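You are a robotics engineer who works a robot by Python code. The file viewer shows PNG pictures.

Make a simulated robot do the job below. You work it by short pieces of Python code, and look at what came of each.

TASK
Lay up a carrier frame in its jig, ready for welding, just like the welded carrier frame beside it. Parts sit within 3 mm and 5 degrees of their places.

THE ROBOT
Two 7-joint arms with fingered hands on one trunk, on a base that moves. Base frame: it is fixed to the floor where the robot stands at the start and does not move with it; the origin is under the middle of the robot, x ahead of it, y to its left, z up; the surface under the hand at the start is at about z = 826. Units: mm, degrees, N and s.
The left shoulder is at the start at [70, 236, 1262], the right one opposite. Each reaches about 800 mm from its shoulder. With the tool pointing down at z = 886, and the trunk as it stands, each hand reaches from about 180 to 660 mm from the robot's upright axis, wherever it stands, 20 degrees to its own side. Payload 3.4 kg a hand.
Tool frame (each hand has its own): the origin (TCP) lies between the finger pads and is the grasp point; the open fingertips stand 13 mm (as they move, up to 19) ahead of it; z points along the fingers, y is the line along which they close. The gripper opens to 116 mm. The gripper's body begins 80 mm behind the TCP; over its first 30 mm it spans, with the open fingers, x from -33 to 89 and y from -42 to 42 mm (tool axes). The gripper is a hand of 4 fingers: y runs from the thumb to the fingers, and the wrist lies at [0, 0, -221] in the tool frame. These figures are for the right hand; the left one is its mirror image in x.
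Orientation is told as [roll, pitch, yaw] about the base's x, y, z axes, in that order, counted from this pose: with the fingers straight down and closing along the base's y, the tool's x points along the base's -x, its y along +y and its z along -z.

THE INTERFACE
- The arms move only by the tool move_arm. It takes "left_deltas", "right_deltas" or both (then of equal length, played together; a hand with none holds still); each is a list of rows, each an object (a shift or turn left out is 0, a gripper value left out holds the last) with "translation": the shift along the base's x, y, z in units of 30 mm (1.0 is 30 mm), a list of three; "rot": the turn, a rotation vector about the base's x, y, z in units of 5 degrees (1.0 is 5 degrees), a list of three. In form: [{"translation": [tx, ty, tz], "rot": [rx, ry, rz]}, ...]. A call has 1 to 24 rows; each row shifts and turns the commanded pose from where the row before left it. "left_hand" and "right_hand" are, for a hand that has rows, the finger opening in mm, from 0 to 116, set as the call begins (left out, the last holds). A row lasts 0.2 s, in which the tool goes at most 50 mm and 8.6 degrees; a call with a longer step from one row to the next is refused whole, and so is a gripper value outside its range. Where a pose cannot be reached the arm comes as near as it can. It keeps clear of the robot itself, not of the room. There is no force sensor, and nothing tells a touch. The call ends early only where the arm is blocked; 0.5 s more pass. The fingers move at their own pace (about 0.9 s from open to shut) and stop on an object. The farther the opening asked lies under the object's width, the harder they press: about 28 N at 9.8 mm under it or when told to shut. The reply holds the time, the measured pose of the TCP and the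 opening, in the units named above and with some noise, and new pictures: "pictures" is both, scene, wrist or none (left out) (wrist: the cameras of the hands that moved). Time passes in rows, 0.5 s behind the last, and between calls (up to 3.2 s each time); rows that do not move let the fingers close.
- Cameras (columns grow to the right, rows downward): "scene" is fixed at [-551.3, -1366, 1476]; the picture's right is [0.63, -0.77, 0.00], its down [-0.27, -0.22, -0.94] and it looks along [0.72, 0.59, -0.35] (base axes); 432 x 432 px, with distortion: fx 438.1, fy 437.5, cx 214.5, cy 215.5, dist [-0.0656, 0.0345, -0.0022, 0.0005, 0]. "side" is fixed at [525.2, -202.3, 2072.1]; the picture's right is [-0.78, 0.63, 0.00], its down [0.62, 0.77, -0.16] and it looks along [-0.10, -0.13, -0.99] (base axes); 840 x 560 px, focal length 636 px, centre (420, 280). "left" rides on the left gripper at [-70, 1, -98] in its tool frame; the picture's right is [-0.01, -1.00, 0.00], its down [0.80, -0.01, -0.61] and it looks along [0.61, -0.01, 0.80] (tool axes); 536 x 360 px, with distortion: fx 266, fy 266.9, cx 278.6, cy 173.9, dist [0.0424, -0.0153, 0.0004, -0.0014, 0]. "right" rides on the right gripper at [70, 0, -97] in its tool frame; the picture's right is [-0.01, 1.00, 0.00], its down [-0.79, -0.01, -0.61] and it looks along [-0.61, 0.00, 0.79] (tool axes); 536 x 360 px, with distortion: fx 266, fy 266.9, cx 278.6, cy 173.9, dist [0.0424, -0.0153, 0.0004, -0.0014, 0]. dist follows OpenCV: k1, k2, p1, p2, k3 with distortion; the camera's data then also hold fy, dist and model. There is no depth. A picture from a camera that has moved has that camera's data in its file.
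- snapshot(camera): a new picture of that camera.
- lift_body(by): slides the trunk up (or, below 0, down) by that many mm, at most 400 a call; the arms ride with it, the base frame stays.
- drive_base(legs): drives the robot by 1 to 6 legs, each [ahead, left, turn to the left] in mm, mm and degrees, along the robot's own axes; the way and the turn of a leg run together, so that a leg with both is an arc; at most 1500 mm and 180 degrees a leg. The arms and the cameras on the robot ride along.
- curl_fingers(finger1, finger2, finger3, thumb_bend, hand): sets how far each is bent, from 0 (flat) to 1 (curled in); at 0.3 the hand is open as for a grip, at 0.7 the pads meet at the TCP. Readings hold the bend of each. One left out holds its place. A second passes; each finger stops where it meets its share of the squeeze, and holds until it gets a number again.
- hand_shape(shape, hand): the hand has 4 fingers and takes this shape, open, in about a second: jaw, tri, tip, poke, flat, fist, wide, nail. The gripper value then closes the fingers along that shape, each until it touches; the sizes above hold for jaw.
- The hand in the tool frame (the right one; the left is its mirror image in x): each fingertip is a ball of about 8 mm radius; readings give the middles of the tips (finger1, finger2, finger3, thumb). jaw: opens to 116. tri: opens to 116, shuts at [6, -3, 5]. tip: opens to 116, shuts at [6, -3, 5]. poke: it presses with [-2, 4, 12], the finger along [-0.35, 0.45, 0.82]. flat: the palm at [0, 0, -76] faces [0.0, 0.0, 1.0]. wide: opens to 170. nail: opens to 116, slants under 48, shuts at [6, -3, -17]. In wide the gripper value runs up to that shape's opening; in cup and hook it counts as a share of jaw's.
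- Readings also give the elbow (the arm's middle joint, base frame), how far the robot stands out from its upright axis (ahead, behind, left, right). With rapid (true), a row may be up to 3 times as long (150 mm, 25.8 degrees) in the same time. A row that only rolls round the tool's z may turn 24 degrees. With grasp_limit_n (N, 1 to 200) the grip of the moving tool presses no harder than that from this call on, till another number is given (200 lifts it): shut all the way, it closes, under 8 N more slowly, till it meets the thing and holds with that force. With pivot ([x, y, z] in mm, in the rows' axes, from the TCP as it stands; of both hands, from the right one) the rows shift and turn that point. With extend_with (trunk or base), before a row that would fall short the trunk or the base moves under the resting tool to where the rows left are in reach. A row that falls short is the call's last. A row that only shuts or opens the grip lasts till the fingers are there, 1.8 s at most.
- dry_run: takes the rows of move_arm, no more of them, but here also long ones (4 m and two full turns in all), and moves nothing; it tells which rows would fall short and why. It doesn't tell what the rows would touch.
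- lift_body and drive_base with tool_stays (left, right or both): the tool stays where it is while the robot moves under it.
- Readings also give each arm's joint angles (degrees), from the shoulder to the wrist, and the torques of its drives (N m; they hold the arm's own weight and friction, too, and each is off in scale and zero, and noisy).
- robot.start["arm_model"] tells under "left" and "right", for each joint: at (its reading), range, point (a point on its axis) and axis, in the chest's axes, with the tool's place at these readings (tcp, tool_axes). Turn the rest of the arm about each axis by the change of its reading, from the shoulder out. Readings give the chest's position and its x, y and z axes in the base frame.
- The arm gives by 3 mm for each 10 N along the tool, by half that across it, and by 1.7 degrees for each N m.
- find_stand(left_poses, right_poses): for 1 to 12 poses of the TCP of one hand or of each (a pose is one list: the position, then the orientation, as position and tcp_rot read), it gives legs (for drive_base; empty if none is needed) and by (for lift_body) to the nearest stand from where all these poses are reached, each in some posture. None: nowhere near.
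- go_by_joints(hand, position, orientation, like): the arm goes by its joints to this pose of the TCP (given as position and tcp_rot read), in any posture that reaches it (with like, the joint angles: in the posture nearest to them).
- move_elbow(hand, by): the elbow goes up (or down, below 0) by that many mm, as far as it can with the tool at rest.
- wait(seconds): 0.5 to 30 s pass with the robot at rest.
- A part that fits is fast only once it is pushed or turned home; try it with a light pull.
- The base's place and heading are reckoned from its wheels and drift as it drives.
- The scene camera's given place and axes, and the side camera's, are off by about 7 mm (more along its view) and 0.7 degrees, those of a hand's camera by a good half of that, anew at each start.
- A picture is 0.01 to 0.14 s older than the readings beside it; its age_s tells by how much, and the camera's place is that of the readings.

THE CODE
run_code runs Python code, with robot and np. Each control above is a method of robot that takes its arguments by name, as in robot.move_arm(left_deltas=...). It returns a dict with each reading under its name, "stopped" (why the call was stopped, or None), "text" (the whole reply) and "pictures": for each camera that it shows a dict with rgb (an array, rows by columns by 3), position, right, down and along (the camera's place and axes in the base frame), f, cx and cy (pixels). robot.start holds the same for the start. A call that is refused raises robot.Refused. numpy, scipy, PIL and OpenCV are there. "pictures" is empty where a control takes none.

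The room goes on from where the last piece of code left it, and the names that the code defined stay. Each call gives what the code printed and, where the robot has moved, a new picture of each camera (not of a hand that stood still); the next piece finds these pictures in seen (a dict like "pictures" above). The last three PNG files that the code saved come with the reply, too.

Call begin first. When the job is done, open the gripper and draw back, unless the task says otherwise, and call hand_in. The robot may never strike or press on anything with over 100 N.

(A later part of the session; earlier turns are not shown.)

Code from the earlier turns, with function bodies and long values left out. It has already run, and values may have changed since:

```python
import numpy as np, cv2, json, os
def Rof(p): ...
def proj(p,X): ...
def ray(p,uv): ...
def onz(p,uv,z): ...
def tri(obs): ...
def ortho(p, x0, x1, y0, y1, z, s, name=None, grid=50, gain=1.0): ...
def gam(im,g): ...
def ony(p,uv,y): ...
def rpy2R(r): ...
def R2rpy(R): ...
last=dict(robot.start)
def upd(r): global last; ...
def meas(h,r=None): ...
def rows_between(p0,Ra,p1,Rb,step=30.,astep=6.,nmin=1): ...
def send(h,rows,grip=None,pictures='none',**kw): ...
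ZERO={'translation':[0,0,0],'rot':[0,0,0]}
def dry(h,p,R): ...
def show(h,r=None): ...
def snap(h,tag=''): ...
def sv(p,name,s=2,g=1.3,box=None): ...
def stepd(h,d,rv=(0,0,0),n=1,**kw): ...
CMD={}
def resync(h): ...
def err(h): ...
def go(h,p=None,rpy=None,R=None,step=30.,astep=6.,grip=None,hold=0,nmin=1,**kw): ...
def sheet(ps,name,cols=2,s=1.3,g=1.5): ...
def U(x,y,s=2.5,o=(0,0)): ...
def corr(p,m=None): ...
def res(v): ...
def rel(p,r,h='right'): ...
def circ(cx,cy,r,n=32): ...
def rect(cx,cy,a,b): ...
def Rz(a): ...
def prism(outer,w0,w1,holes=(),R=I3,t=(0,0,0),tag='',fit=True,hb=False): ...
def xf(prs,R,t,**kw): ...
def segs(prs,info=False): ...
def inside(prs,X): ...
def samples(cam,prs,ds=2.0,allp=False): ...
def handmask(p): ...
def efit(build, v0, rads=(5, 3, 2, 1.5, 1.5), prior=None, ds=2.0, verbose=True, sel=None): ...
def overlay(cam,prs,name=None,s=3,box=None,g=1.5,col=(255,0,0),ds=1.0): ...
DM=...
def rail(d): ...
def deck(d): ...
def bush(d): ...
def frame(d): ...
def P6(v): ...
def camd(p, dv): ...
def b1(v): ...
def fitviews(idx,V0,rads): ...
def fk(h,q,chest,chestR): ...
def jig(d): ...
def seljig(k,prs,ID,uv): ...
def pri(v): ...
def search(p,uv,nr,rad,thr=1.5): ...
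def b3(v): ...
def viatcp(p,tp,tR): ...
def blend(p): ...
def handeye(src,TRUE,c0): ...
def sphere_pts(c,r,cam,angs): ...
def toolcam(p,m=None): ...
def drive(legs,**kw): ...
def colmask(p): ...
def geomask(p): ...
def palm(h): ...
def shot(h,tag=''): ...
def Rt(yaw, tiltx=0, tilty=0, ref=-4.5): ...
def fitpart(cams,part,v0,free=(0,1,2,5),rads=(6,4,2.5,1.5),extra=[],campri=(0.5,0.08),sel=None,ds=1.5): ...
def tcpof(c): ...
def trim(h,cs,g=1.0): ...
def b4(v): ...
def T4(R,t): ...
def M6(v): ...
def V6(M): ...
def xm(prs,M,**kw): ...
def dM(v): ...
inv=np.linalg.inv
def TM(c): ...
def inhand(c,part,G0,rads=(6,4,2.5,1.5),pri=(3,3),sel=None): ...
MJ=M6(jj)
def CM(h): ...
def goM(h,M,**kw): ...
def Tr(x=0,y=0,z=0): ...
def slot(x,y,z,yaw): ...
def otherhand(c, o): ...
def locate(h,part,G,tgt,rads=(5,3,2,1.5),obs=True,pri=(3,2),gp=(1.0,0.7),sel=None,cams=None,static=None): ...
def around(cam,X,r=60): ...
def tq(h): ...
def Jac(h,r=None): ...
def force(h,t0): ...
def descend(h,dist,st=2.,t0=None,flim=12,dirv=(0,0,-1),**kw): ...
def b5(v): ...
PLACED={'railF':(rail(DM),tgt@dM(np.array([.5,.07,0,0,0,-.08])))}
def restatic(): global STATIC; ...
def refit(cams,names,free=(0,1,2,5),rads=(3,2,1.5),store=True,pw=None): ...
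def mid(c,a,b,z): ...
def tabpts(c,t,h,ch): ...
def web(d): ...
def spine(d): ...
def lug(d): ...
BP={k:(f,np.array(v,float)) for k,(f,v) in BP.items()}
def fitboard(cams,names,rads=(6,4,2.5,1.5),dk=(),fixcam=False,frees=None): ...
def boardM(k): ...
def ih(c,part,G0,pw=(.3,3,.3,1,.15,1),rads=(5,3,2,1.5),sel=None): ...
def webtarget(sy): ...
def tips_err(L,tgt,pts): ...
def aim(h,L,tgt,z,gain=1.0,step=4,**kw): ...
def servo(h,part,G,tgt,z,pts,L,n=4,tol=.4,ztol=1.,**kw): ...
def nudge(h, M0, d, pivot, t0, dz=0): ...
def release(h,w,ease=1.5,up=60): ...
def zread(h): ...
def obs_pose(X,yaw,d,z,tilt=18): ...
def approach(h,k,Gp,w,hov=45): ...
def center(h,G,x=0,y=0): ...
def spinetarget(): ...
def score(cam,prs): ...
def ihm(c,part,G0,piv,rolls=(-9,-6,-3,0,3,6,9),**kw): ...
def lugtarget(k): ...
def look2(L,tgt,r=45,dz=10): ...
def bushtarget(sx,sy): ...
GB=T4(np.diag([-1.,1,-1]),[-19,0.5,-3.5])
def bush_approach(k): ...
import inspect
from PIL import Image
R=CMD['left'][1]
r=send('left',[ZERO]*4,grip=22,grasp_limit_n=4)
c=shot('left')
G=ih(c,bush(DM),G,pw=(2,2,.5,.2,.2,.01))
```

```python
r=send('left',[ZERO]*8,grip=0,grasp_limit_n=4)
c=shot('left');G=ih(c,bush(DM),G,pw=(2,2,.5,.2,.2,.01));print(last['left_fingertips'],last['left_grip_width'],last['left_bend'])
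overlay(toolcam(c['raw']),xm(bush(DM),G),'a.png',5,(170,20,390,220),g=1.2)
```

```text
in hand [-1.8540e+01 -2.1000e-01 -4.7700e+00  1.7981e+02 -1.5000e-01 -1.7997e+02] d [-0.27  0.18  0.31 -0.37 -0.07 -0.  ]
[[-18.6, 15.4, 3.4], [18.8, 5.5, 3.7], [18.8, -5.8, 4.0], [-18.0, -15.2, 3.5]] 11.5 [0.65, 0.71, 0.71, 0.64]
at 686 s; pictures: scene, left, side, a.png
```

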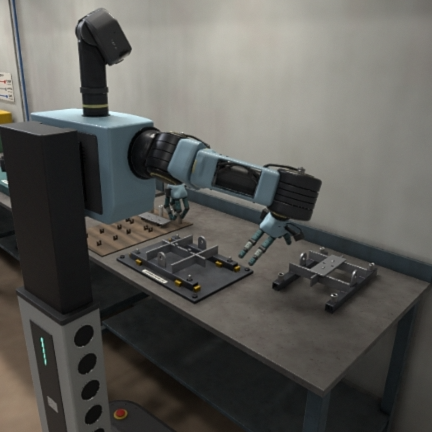

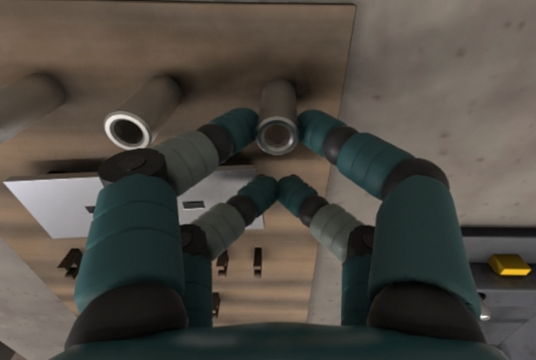

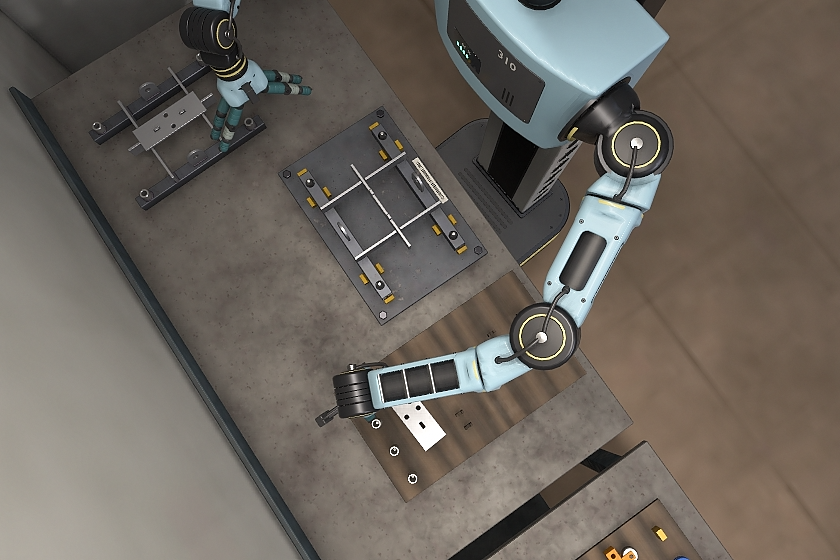

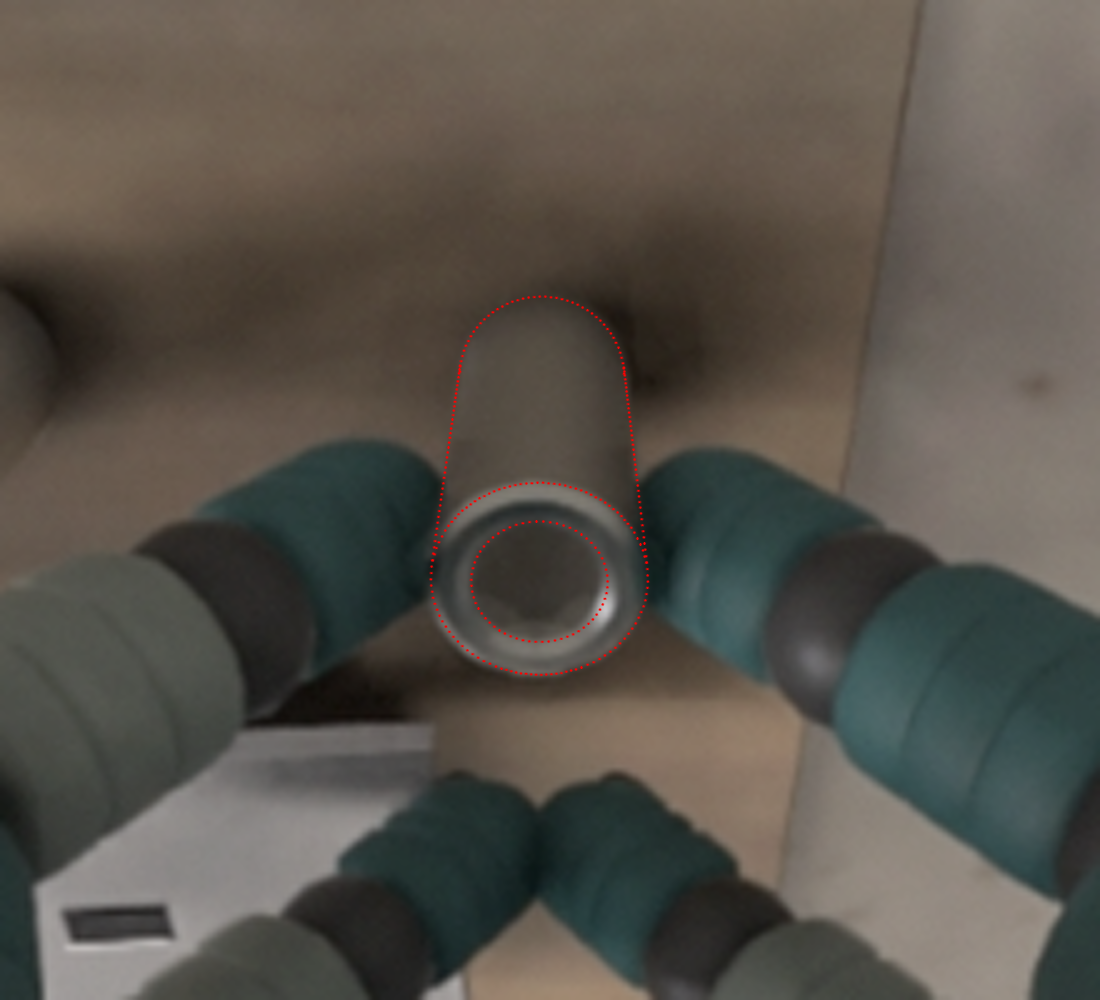

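```python
go('left',CMD['left'][0]+[0,0,4],step=2,hold=6)
c=shot('left');G=ih(c,bush(DM),G,pw=(2,2,2,1,3,.01));print(last['left_fingertips'],last['left_grip_width'],last['left_bend'])
overlay(toolcam(c['raw']),xm(bush(DM),G),'a.png',5,(170,20,390,220),g=1.2)
for sx,sy in [(1,-1),(-1,-1),(-1,1),(1,1)]:
    for yaw in (-4.3,):
        M=bushtarget(sx,sy)@inv(GB)
        print(sx,sy,M[:3,3].round(1),dry('left',M[:3,3]+[0,0,50],M[:3,:3]))
```

```text
in hand [ -19.33   -0.35   -5.1   179.76   -0.22 -179.97] d [ 0.78 -0.15  0.33 -0.05  0.07  0.  ]
[[-18.6, 15.4, 3.4], [18.8, 5.5, 3.7], [18.8, -5.8, 4.0], [-18.8, -14.6, 4.2]] 10.9 [0.65, 0.71, 0.71, 0.64]
1 -1 [ 420.9 -629.2  871.5] every row is in reach
left fingertips at the last pose, as now bent (base frame): [[442.0, -616.0, 917.0], [404.0, -622.0, 917.0], [403.0, -634.0, 917.0], [440.0, -646.0, 917.0]]
-1 -1 [ 246.4 -616.   871.5] every row is in reach
left fingertips at the last pose, as now bent (base frame): [[268.0, -603.0, 917.0], [229.0, -609.0, 917.0], [228.0, -621.0, 917.0], [265.0, -633.0, 917.0]]
-1 1 [ 265.3 -366.7  871.5] every row is in reach
left fingertips at the last pose, as now bent (base frame): [[286.0, -354.0, 917.0], [248.0, -360.0, 917.0], [247.0, -372.0, 917.0], [284.0, -384.0, 917.0]]
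1 1 [ 439.8 -379.9  871.5] every row is in reach
left fingertips at the last pose, as now bent (base frame): [[461.0, -367.0, 917.0], [423.0, -373.0, 917.0], [422.0, -385.0, 917.0], [459.0, -397.0, 917.0]]
at 688 s; pictures: scene, left, side, a.png
```

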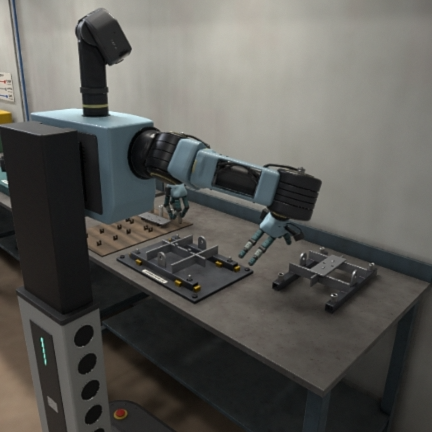

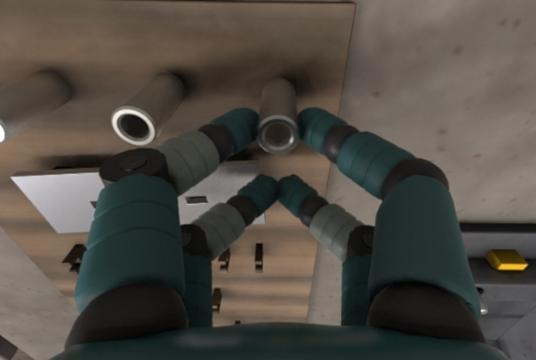

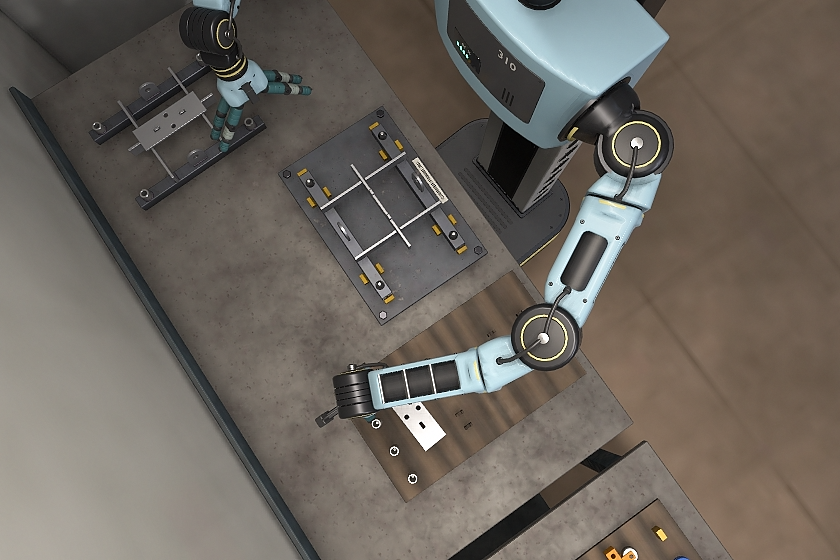

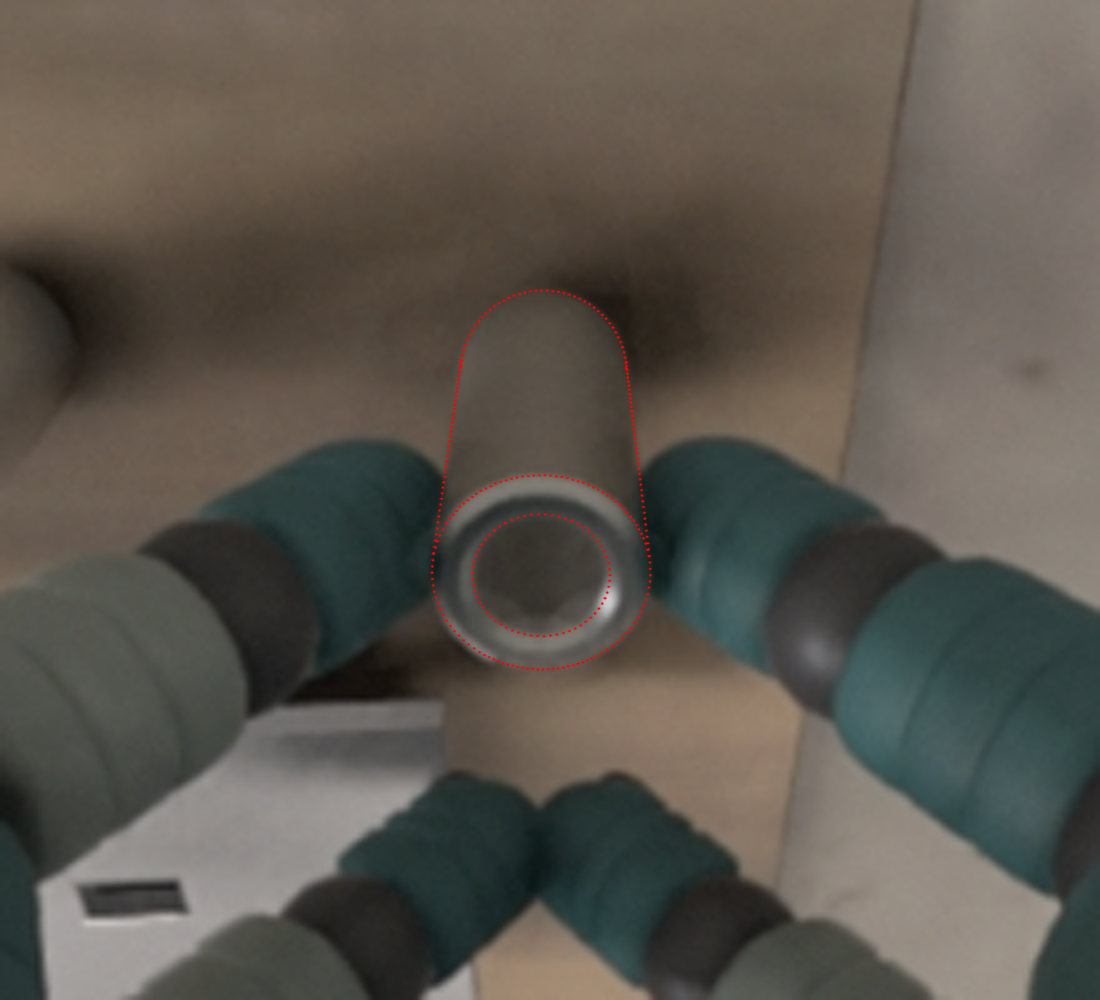

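```python
for i in range(3):
    send('left',[ZERO]*15)
    c=shot('left');G=ih(c,bush(DM),G,pw=(2,2,2,1,3,.01));print(last['left_fingertips'],last['left_grip_width'],last['left_bend'])
overlay(toolcam(c['raw']),xm(bush(DM),G),'a.png',5,(170,20,390,220),g=1.2)
```

```text
in hand [ -19.3    -0.42   -5.04  179.75   -0.21 -179.97] d [-0.03 -0.07 -0.06 -0.01 -0.01 -0.  ]
[[-18.6, 15.4, 3.4], [18.8, 5.5, 3.7], [18.8, -5.8, 4.0], [-18.8, -14.6, 4.2]] 11.0 [0.65, 0.71, 0.71, 0.64]
in hand [ -18.34   -0.91   -4.41 -178.91    0.98 -179.96] d [-0.96 -0.49 -0.64  1.33 -1.19  0.  ]
[[-18.9, 14.6, 4.3], [18.8, 5.5, 3.7], [18.8, -5.8, 4.0], [-18.2, -14.9, 3.9]] 10.9 [0.66, 0.71, 0.71, 0.64]
in hand [ -18.54   -1.02   -4.68 -178.69    0.84 -179.97] d [ 0.21 -0.1   0.27  0.22  0.14  0.  ]
[[-18.9, 14.6, 4.3], [18.8, 5.5, 3.7], [18.8, -5.8, 4.0], [-19.4, -14.9, 4.0]] 10.6 [0.66, 0.71, 0.71, 0.65]
at 699 s; pictures: scene, side, a.png
```

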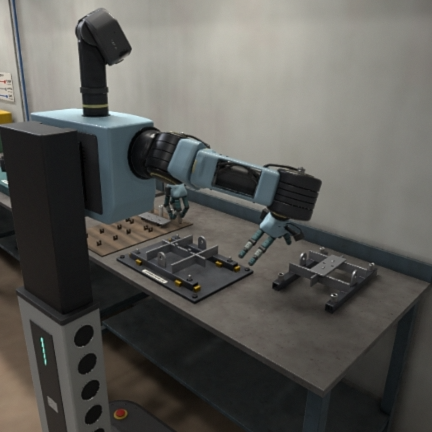

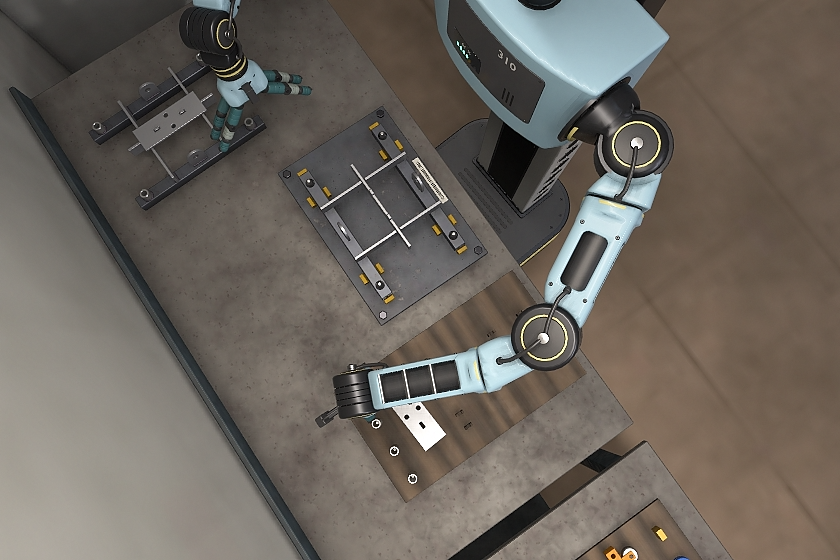

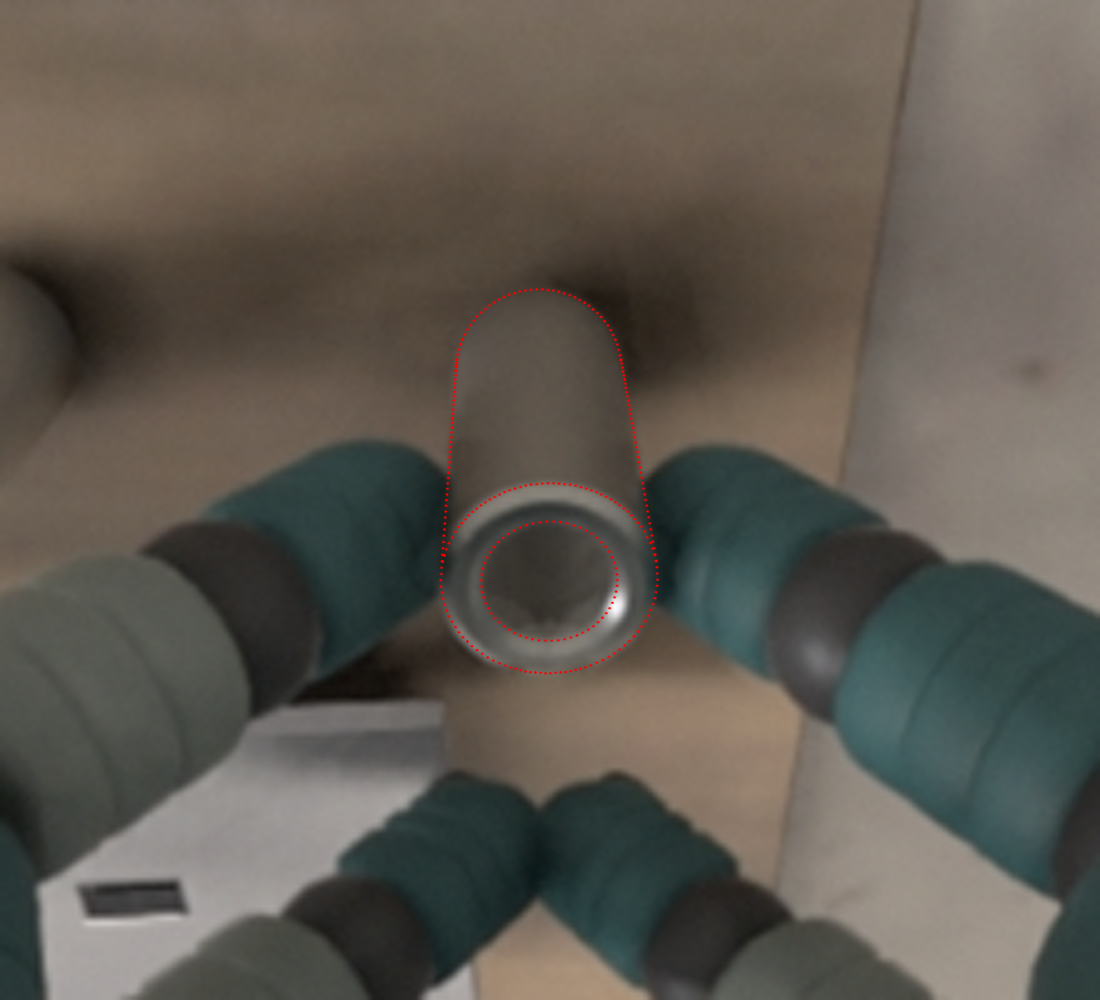

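```python
del BP['b4']
tgt=bushtarget(1,-1)
go('left',np.r_[CMD['left'][0][:2],962],step=14)
Mh=Tr(z=47)@tgt@inv(GB);Mh[2,3]=tgt[2,3]+47+G[2,3]
go('left',np.r_[Mh[:2,3],962],step=22)
go('left',Mh[:3,3],step=12,hold=2)
c=shot('left');G=ih(c,bush(DM),G,pw=(2,2,1,2,3,.01));print(last['left_fingertips'],last['left_grip_width'])
L=locate('left',bush(DM),G,tgt)
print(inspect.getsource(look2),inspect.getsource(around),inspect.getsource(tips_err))
look2(L,tgt)
```

```text
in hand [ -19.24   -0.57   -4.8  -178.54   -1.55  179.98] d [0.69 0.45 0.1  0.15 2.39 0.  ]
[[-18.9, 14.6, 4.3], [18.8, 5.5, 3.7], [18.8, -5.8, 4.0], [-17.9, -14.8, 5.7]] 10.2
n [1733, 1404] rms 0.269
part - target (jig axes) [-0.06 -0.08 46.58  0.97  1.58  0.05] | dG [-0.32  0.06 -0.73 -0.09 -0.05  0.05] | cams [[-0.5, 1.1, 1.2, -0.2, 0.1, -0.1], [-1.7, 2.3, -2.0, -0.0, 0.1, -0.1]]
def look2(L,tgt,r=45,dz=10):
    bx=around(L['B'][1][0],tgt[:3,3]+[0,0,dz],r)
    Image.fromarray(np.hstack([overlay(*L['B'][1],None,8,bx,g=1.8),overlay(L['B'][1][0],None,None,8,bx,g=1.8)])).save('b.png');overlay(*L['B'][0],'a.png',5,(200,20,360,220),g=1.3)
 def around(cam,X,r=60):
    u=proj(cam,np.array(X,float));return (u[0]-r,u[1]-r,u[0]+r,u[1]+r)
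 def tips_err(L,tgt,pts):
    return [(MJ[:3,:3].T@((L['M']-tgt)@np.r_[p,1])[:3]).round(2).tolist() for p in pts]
at 709 s; pictures: scene, left, side, b.png, a.png
```

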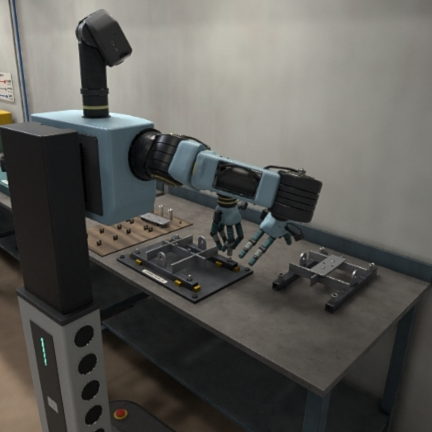

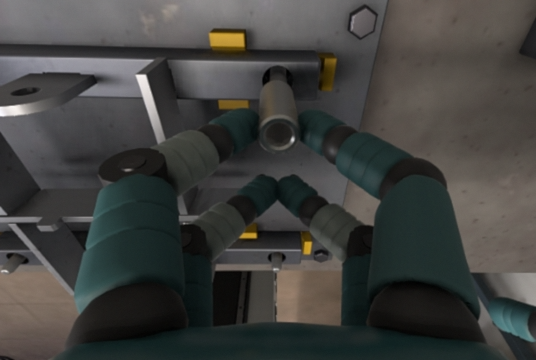

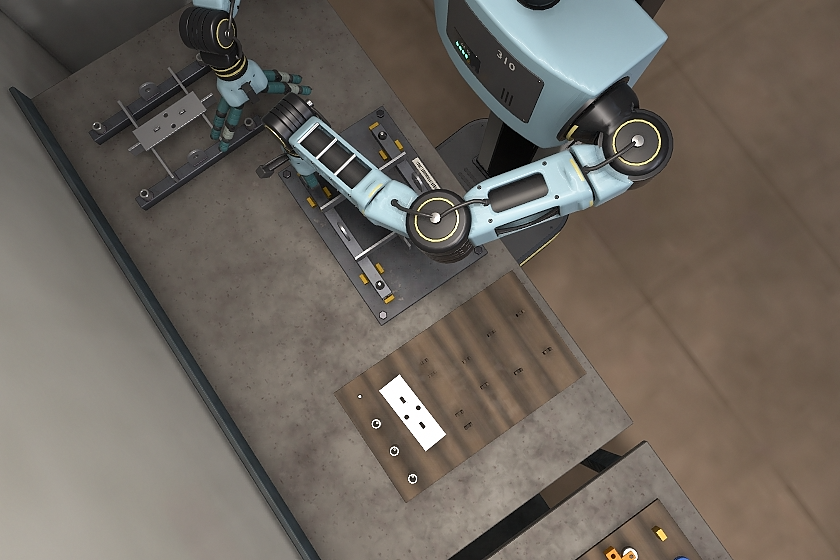

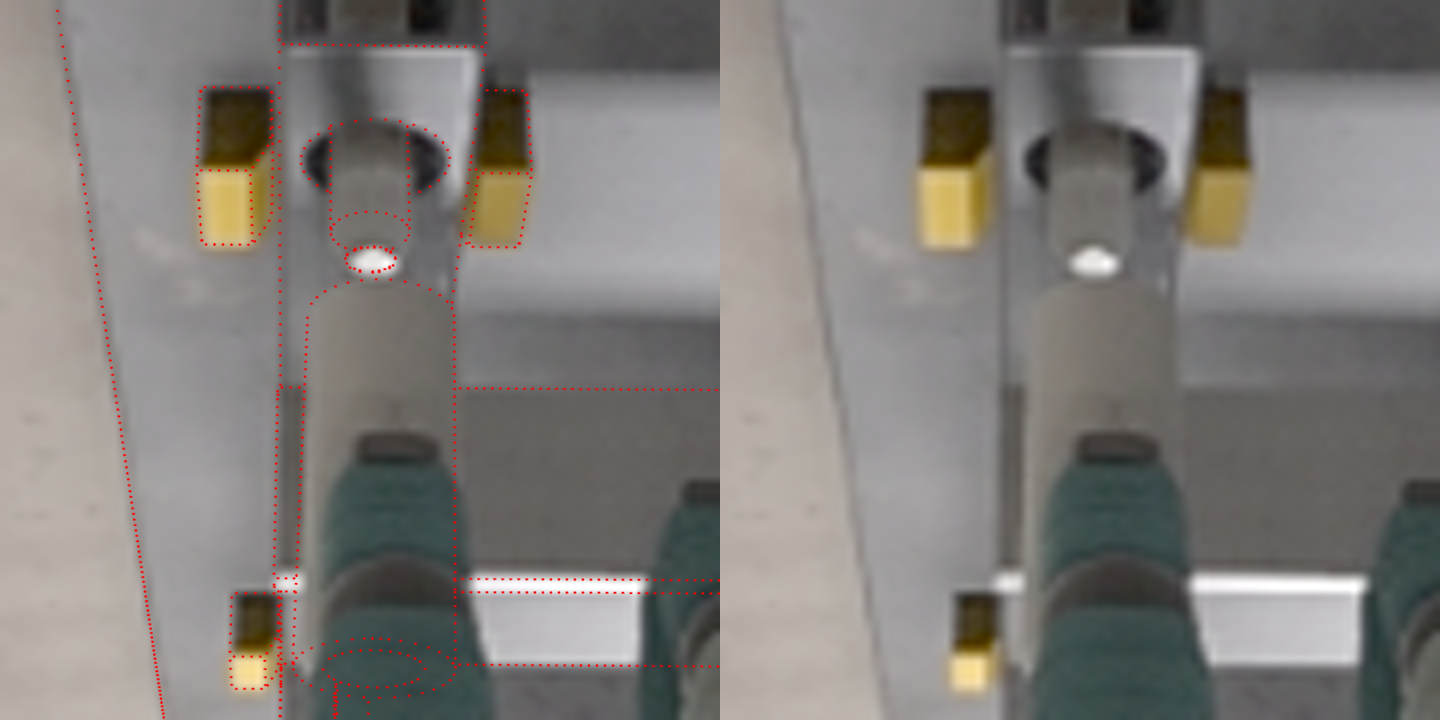

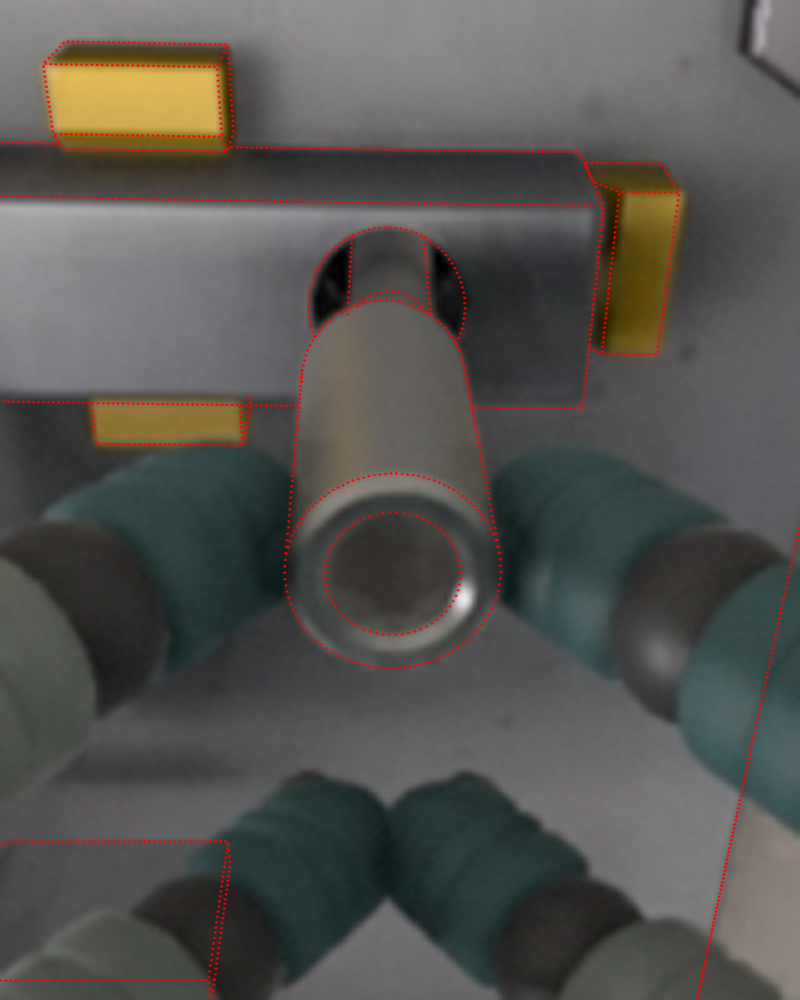

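```python
PTB=[(0,0,0),(0,0,-44)]
G=L['G']
aim('left',L,tgt,42,gain=.8,step=3)
L=locate('left',bush(DM),G,tgt,rads=(3,2,1.5),gp=(1,1.5));G=L['G'];print(tips_err(L,tgt,PTB))
aim('left',L,tgt,40,gain=.5,step=3)
t0=tq('left')
d=descend('left',12,2,t0,flim=4)
L=locate('left',bush(DM),G,tgt,rads=(3,2,1.5),gp=(1,1.5));G=L['G'];print(tips_err(L,tgt,PTB))
look2(L,tgt)
```

```text
n [1642, 1363] rms 0.268
part - target (jig axes) [-0.94  0.15 41.95  0.4   0.51  0.22] | dG [-0.07  0.04 -0.14 -0.04  0.09  0.16] | cams [[-0.5, 1.6, 0.9, -0.2, 0.1, -0.0], [-1.7, 2.3, -2.2, 0.0, 0.1, -0.1]]
[[-0.94, 0.15, 41.95], [-1.33, 0.46, 41.96]]
  2.0 F [-0.4  0.5  0.5] e [-0.5 -0.3 -0.6]
  4.0 F [-0.4  0.3  0.9] e [ 0.8 -1.3 -0.1]
  6.0 F [-0.6  0.5  1.3] e [-0.4 -1.2 -0.5]
  8.0 F [-0.5  0.4  0.7] e [ 0.8 -1.4  0.3]
  10.0 F [-0.2  0.4  1.4] e [-0.1 -0.   1. ]
  12.0 F [-0.3  0.4  1.7] e [ 0.7 -1.7  0.8]
n [1521, 1266] rms 0.277
part - target (jig axes) [ 0.03  0.32 28.27 -0.93  0.29 -0.24] | dG [ 0.36  0.22  0.03 -1.07 -0.02  0.02] | cams [[-0.9, 2.2, 0.1, -0.2, 0.1, -0.1], [-1.6, 2.5, -2.4, 0.0, 0.1, -0.1]]
[[0.03, 0.32, 28.27], [-0.19, -0.4, 28.28]]
at 716 s; pictures: scene, left, side, b.png, a.png
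```

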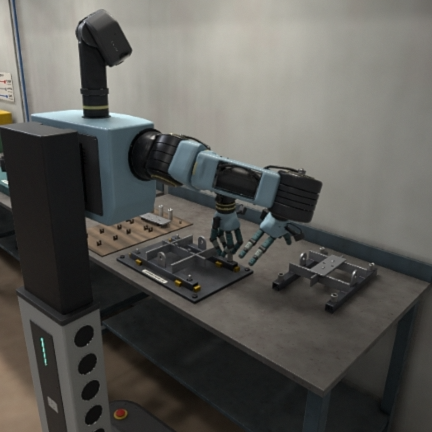

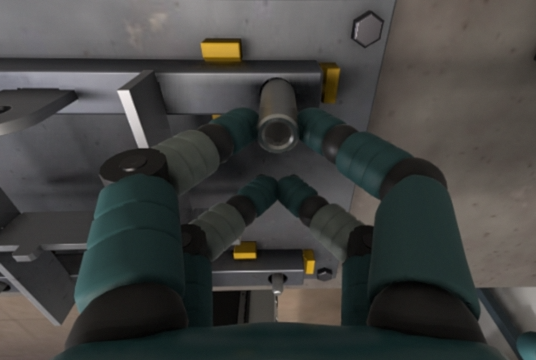

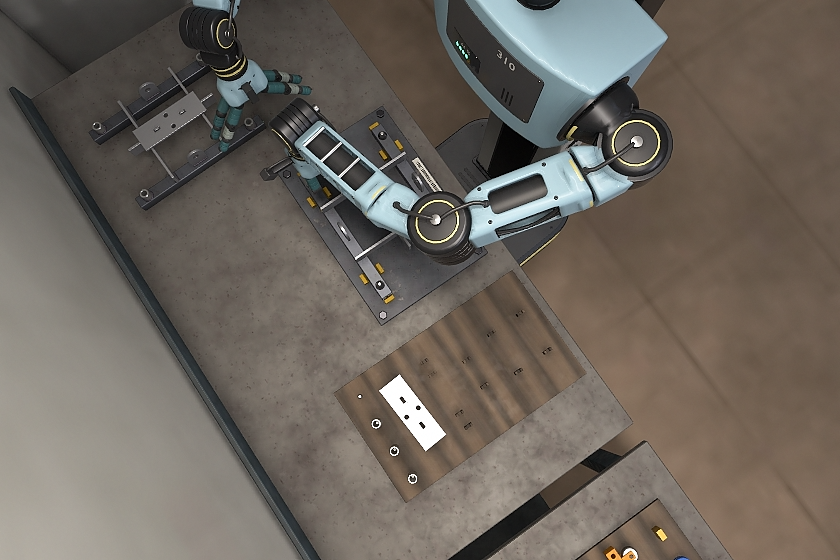

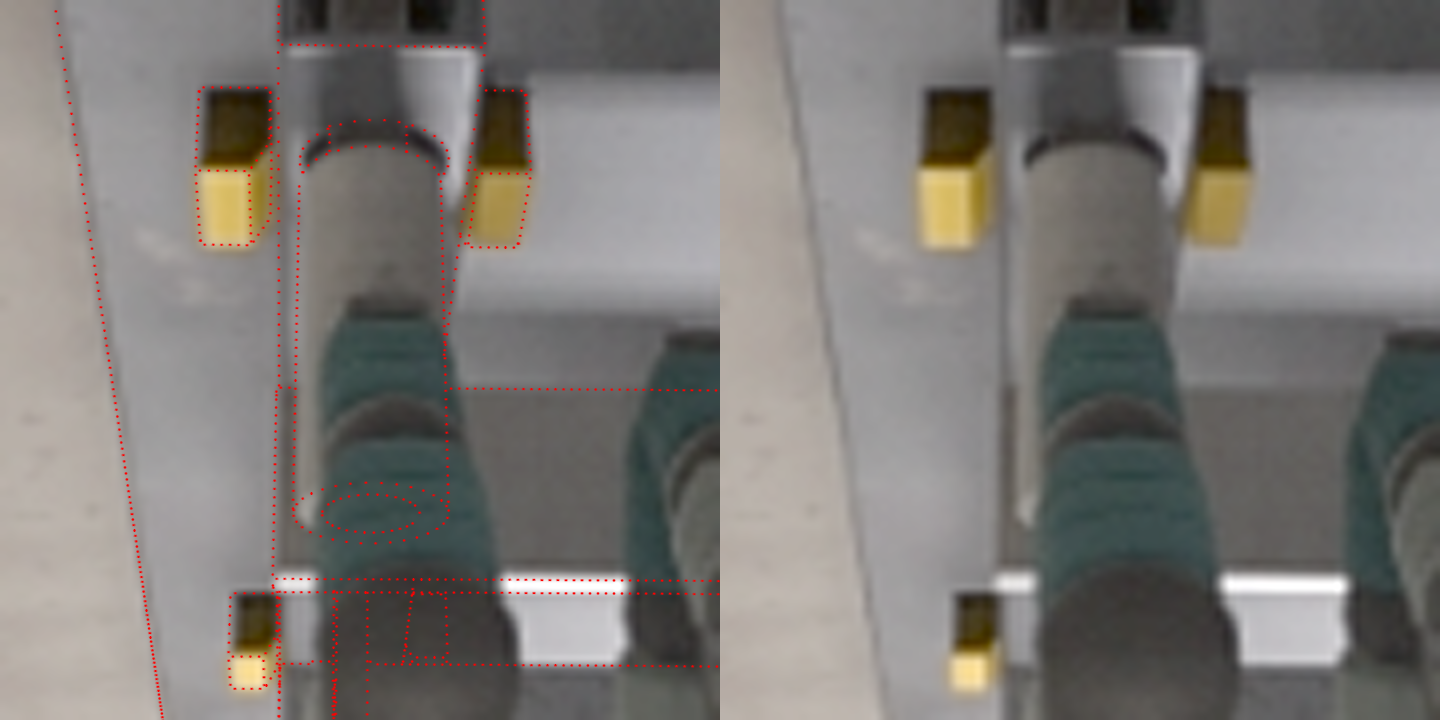

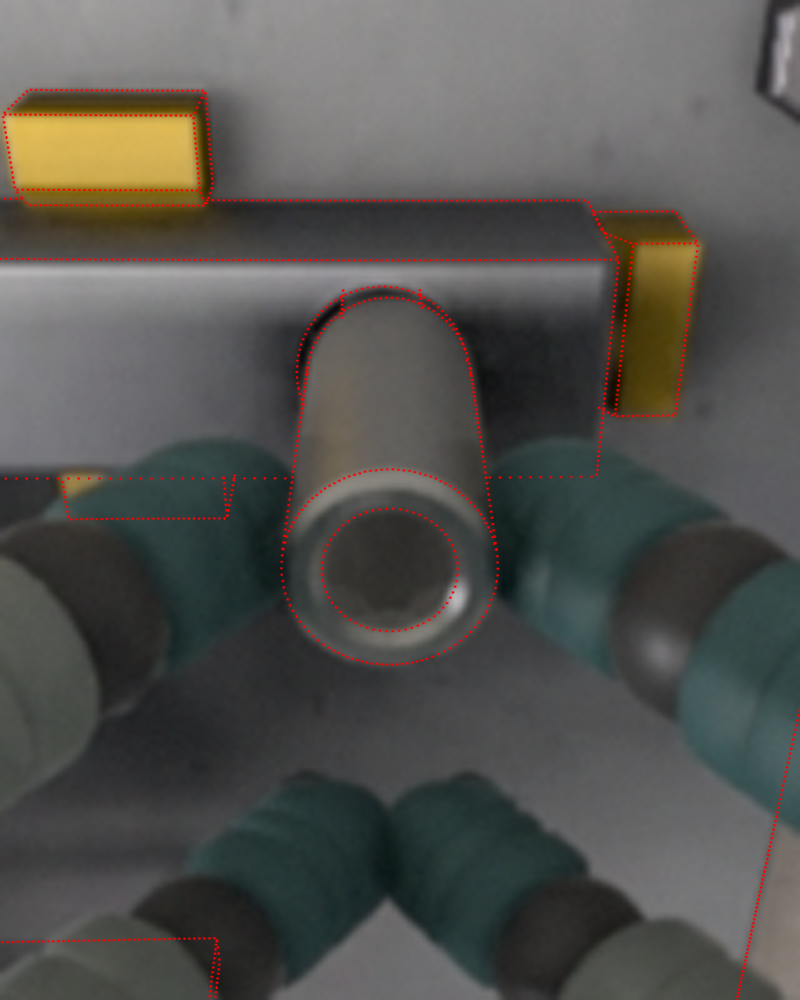

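```python
print('rail vs nominal',V6(inv(MJ)@PLACED['railF'][1]).round(2))
go('left',CMD['left'][0]+MJ[:3,:3]@[-0.2,0.7,0],hold=1)
t0=tq('left')
d=descend('left',8,1,t0,flim=3.5)
L=locate('left',bush(DM),G,tgt,rads=(4,3,2,1.5),gp=(1.5,1.5));G=L['G'];print(tips_err(L,tgt,PTB),V6(G).round(1))
look2(L,tgt)
```

```text
rail vs nominal [87.15  0.25  0.    0.    0.   89.81]
  1.0 F [-0.3  0.1  0.4] e [-0.7  0.6  0.2]
  2.0 F [ 0.1 -0.   1.3] e [ 0.5 -0.1  0.7]
  3.0 F [ 0.1  0.1 -1.1] e [ 0.6 -0.1  1.5]
  4.0 F [-0.2  0.1  0.7] e [-0.7 -0.9  0.7]
  5.0 F [ 0.4  0.  -0.6] e [ 1.1 -0.  -1. ]
  6.0 F [-0.1 -0.1 -0.4] e [ 0.3 -1.5 -0.1]
  7.0 F [-0.2 -0.   0.7] e [ 0.6 -1.3  0.7]
  8.0 F [-0.  -0.1  0.2] e [ 1.1 -1.2  1. ]
n [1450, 1216] rms 0.272
part - target (jig axes) [ 0.41  1.49 21.4  -1.99 -1.04 -0.27] | dG [ 0.46 -0.19  1.26 -1.13 -1.37 -0.05] | cams [[-0.9, 1.8, -0.2, -0.1, 0.1, -0.0], [-1.6, 2.4, -2.6, 0.1, 0.2, -0.1]]
[[0.41, 1.49, 21.4], [1.2, -0.04, 21.44]] [-19.7  -0.4  -5.2 179.1  -0.2 179.8]
at 722 s; pictures: scene, left, side, b.png, a.png
```

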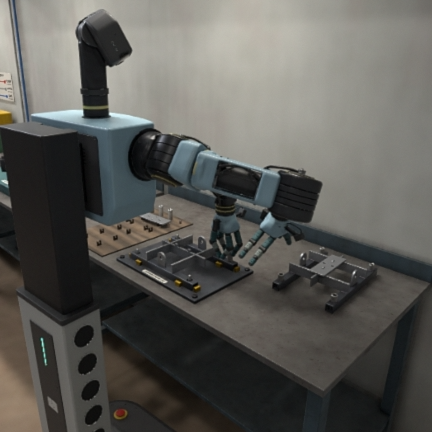

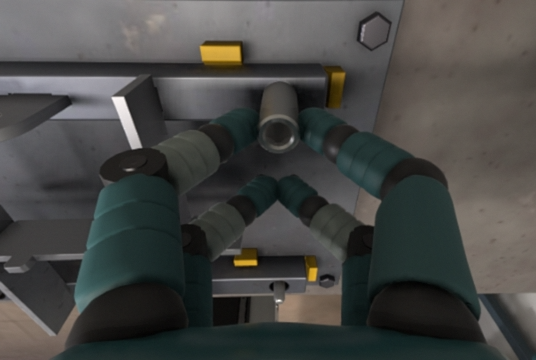

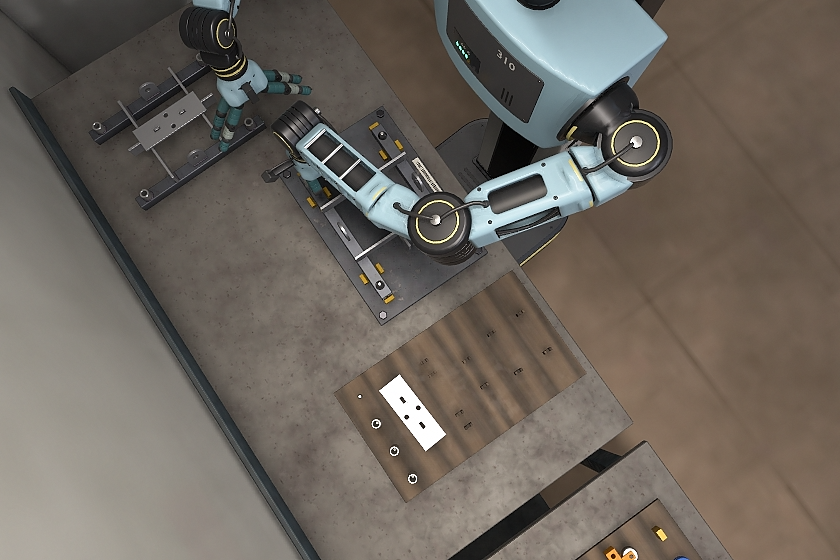

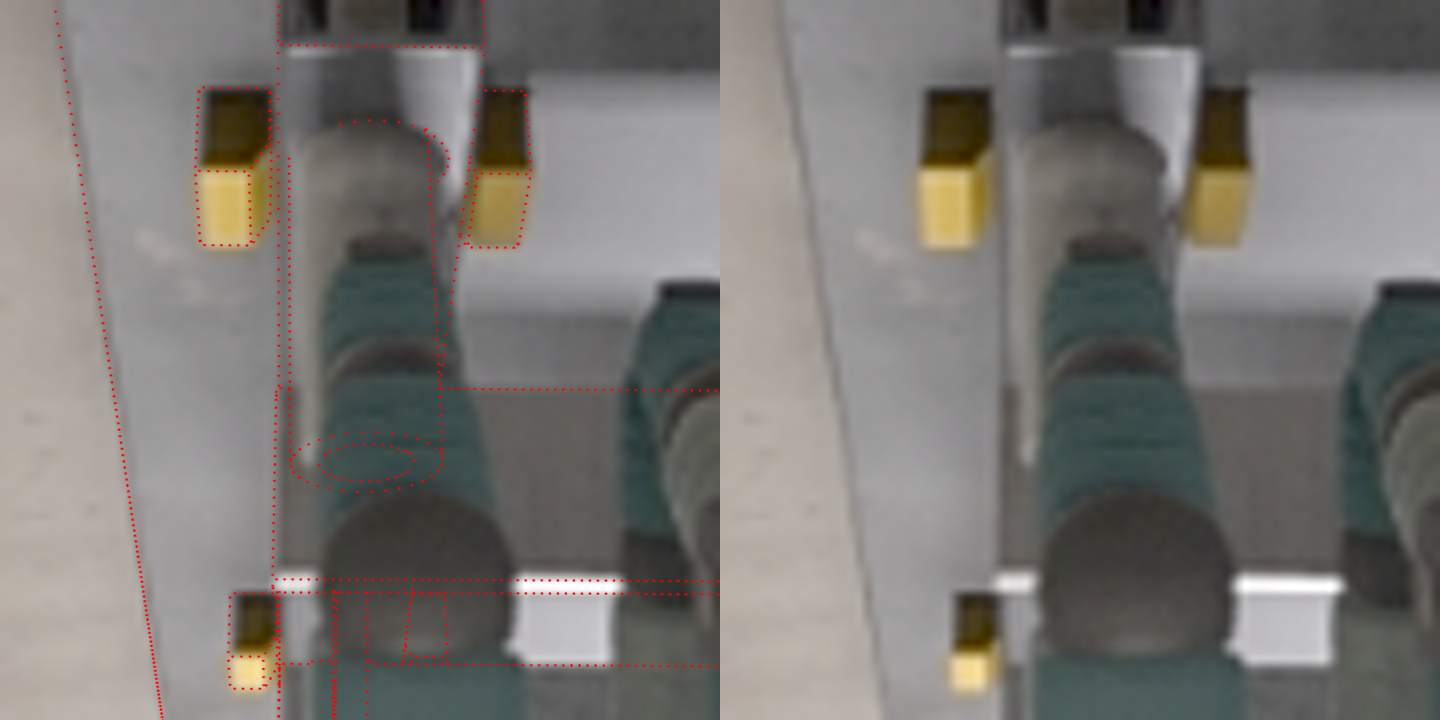

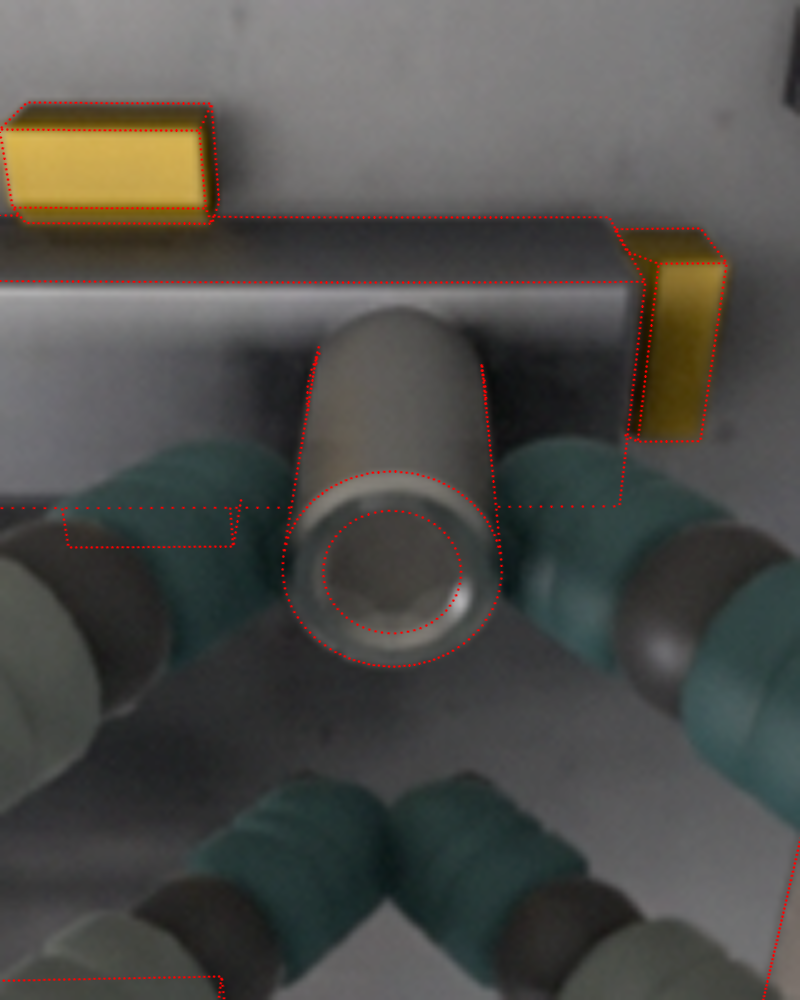

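```python
go('left',CMD['left'][0]+MJ[:3,:3]@[-0.2,-1.0,0],hold=1)
d=descend('left',14,2,t0,flim=3.5)
if d>13.9: d=descend('left',6,1,t0,flim=3.5)
L=locate('left',bush(DM),G,tgt,rads=(4,3,2,1.5),gp=(1.5,.7));G=L['G'];print(tips_err(L,tgt,PTB),V6(G).round(1))
look2(L,tgt,dz=-10)
```

```text
2.0 F [0.  0.6 2.4] e [ 0.3 -1.2 -0.1]
  4.0 F [-0.   0.2 -1.3] e [-0.1 -2.5  0.3]
  6.0 F [-0.1  0.3 -0.8] e [ 0.2 -1.8  1. ]
  8.0 F [-0.1  0.2  2.1] e [-0.8  0.1  0.9]
  10.0 F [0.4 0.4 1.6] e [-0.  -0.6  0.9]
  12.0 F [0.7 0.3 2.2] e [-0.2 -0.6  0.8]
  14.0 F [ 0.8 -0.2  2.8] e [-0.5  0.5 -1.5]
  1.0 F [ 1.3 -0.8  1. ] e [-0.5  0.5 -0.6]
  2.0 F [0.3 0.5 0.6] e [-0.7 -0.3  0.2]
  3.0 F [0.8 0.3 1.9] e [-0.  -1.4 -0.7]
  4.0 F [ 0.8 -0.1  1.5] e [-1.2 -0.6  0.6]
  5.0 F [0.9 0.8 0.6] e [-0.1 -1.4 -0.5]
  6.0 F [0.9 0.1 1.7] e [ 0.3 -1.5 -0.1]
n [1408, 1140] rms 0.287
part - target (jig axes) [ 0.13 -0.23  1.13 -1.7  -1.17 -0.29] | dG [ 0.28 -0.33 -0.13  0.22 -0.02  0.  ] | cams [[-0.7, 1.6, 0.1, -0.1, 0.1, -0.0], [-1.6, 2.2, -2.8, 0.0, 0.2, -0.1]]
[[0.13, -0.23, 1.13], [1.03, -1.54, 1.16]] [-20.   -0.7  -5.1 179.4  -0.2 179.8]
at 731 s; pictures: scene, left, side, b.png, a.png
```

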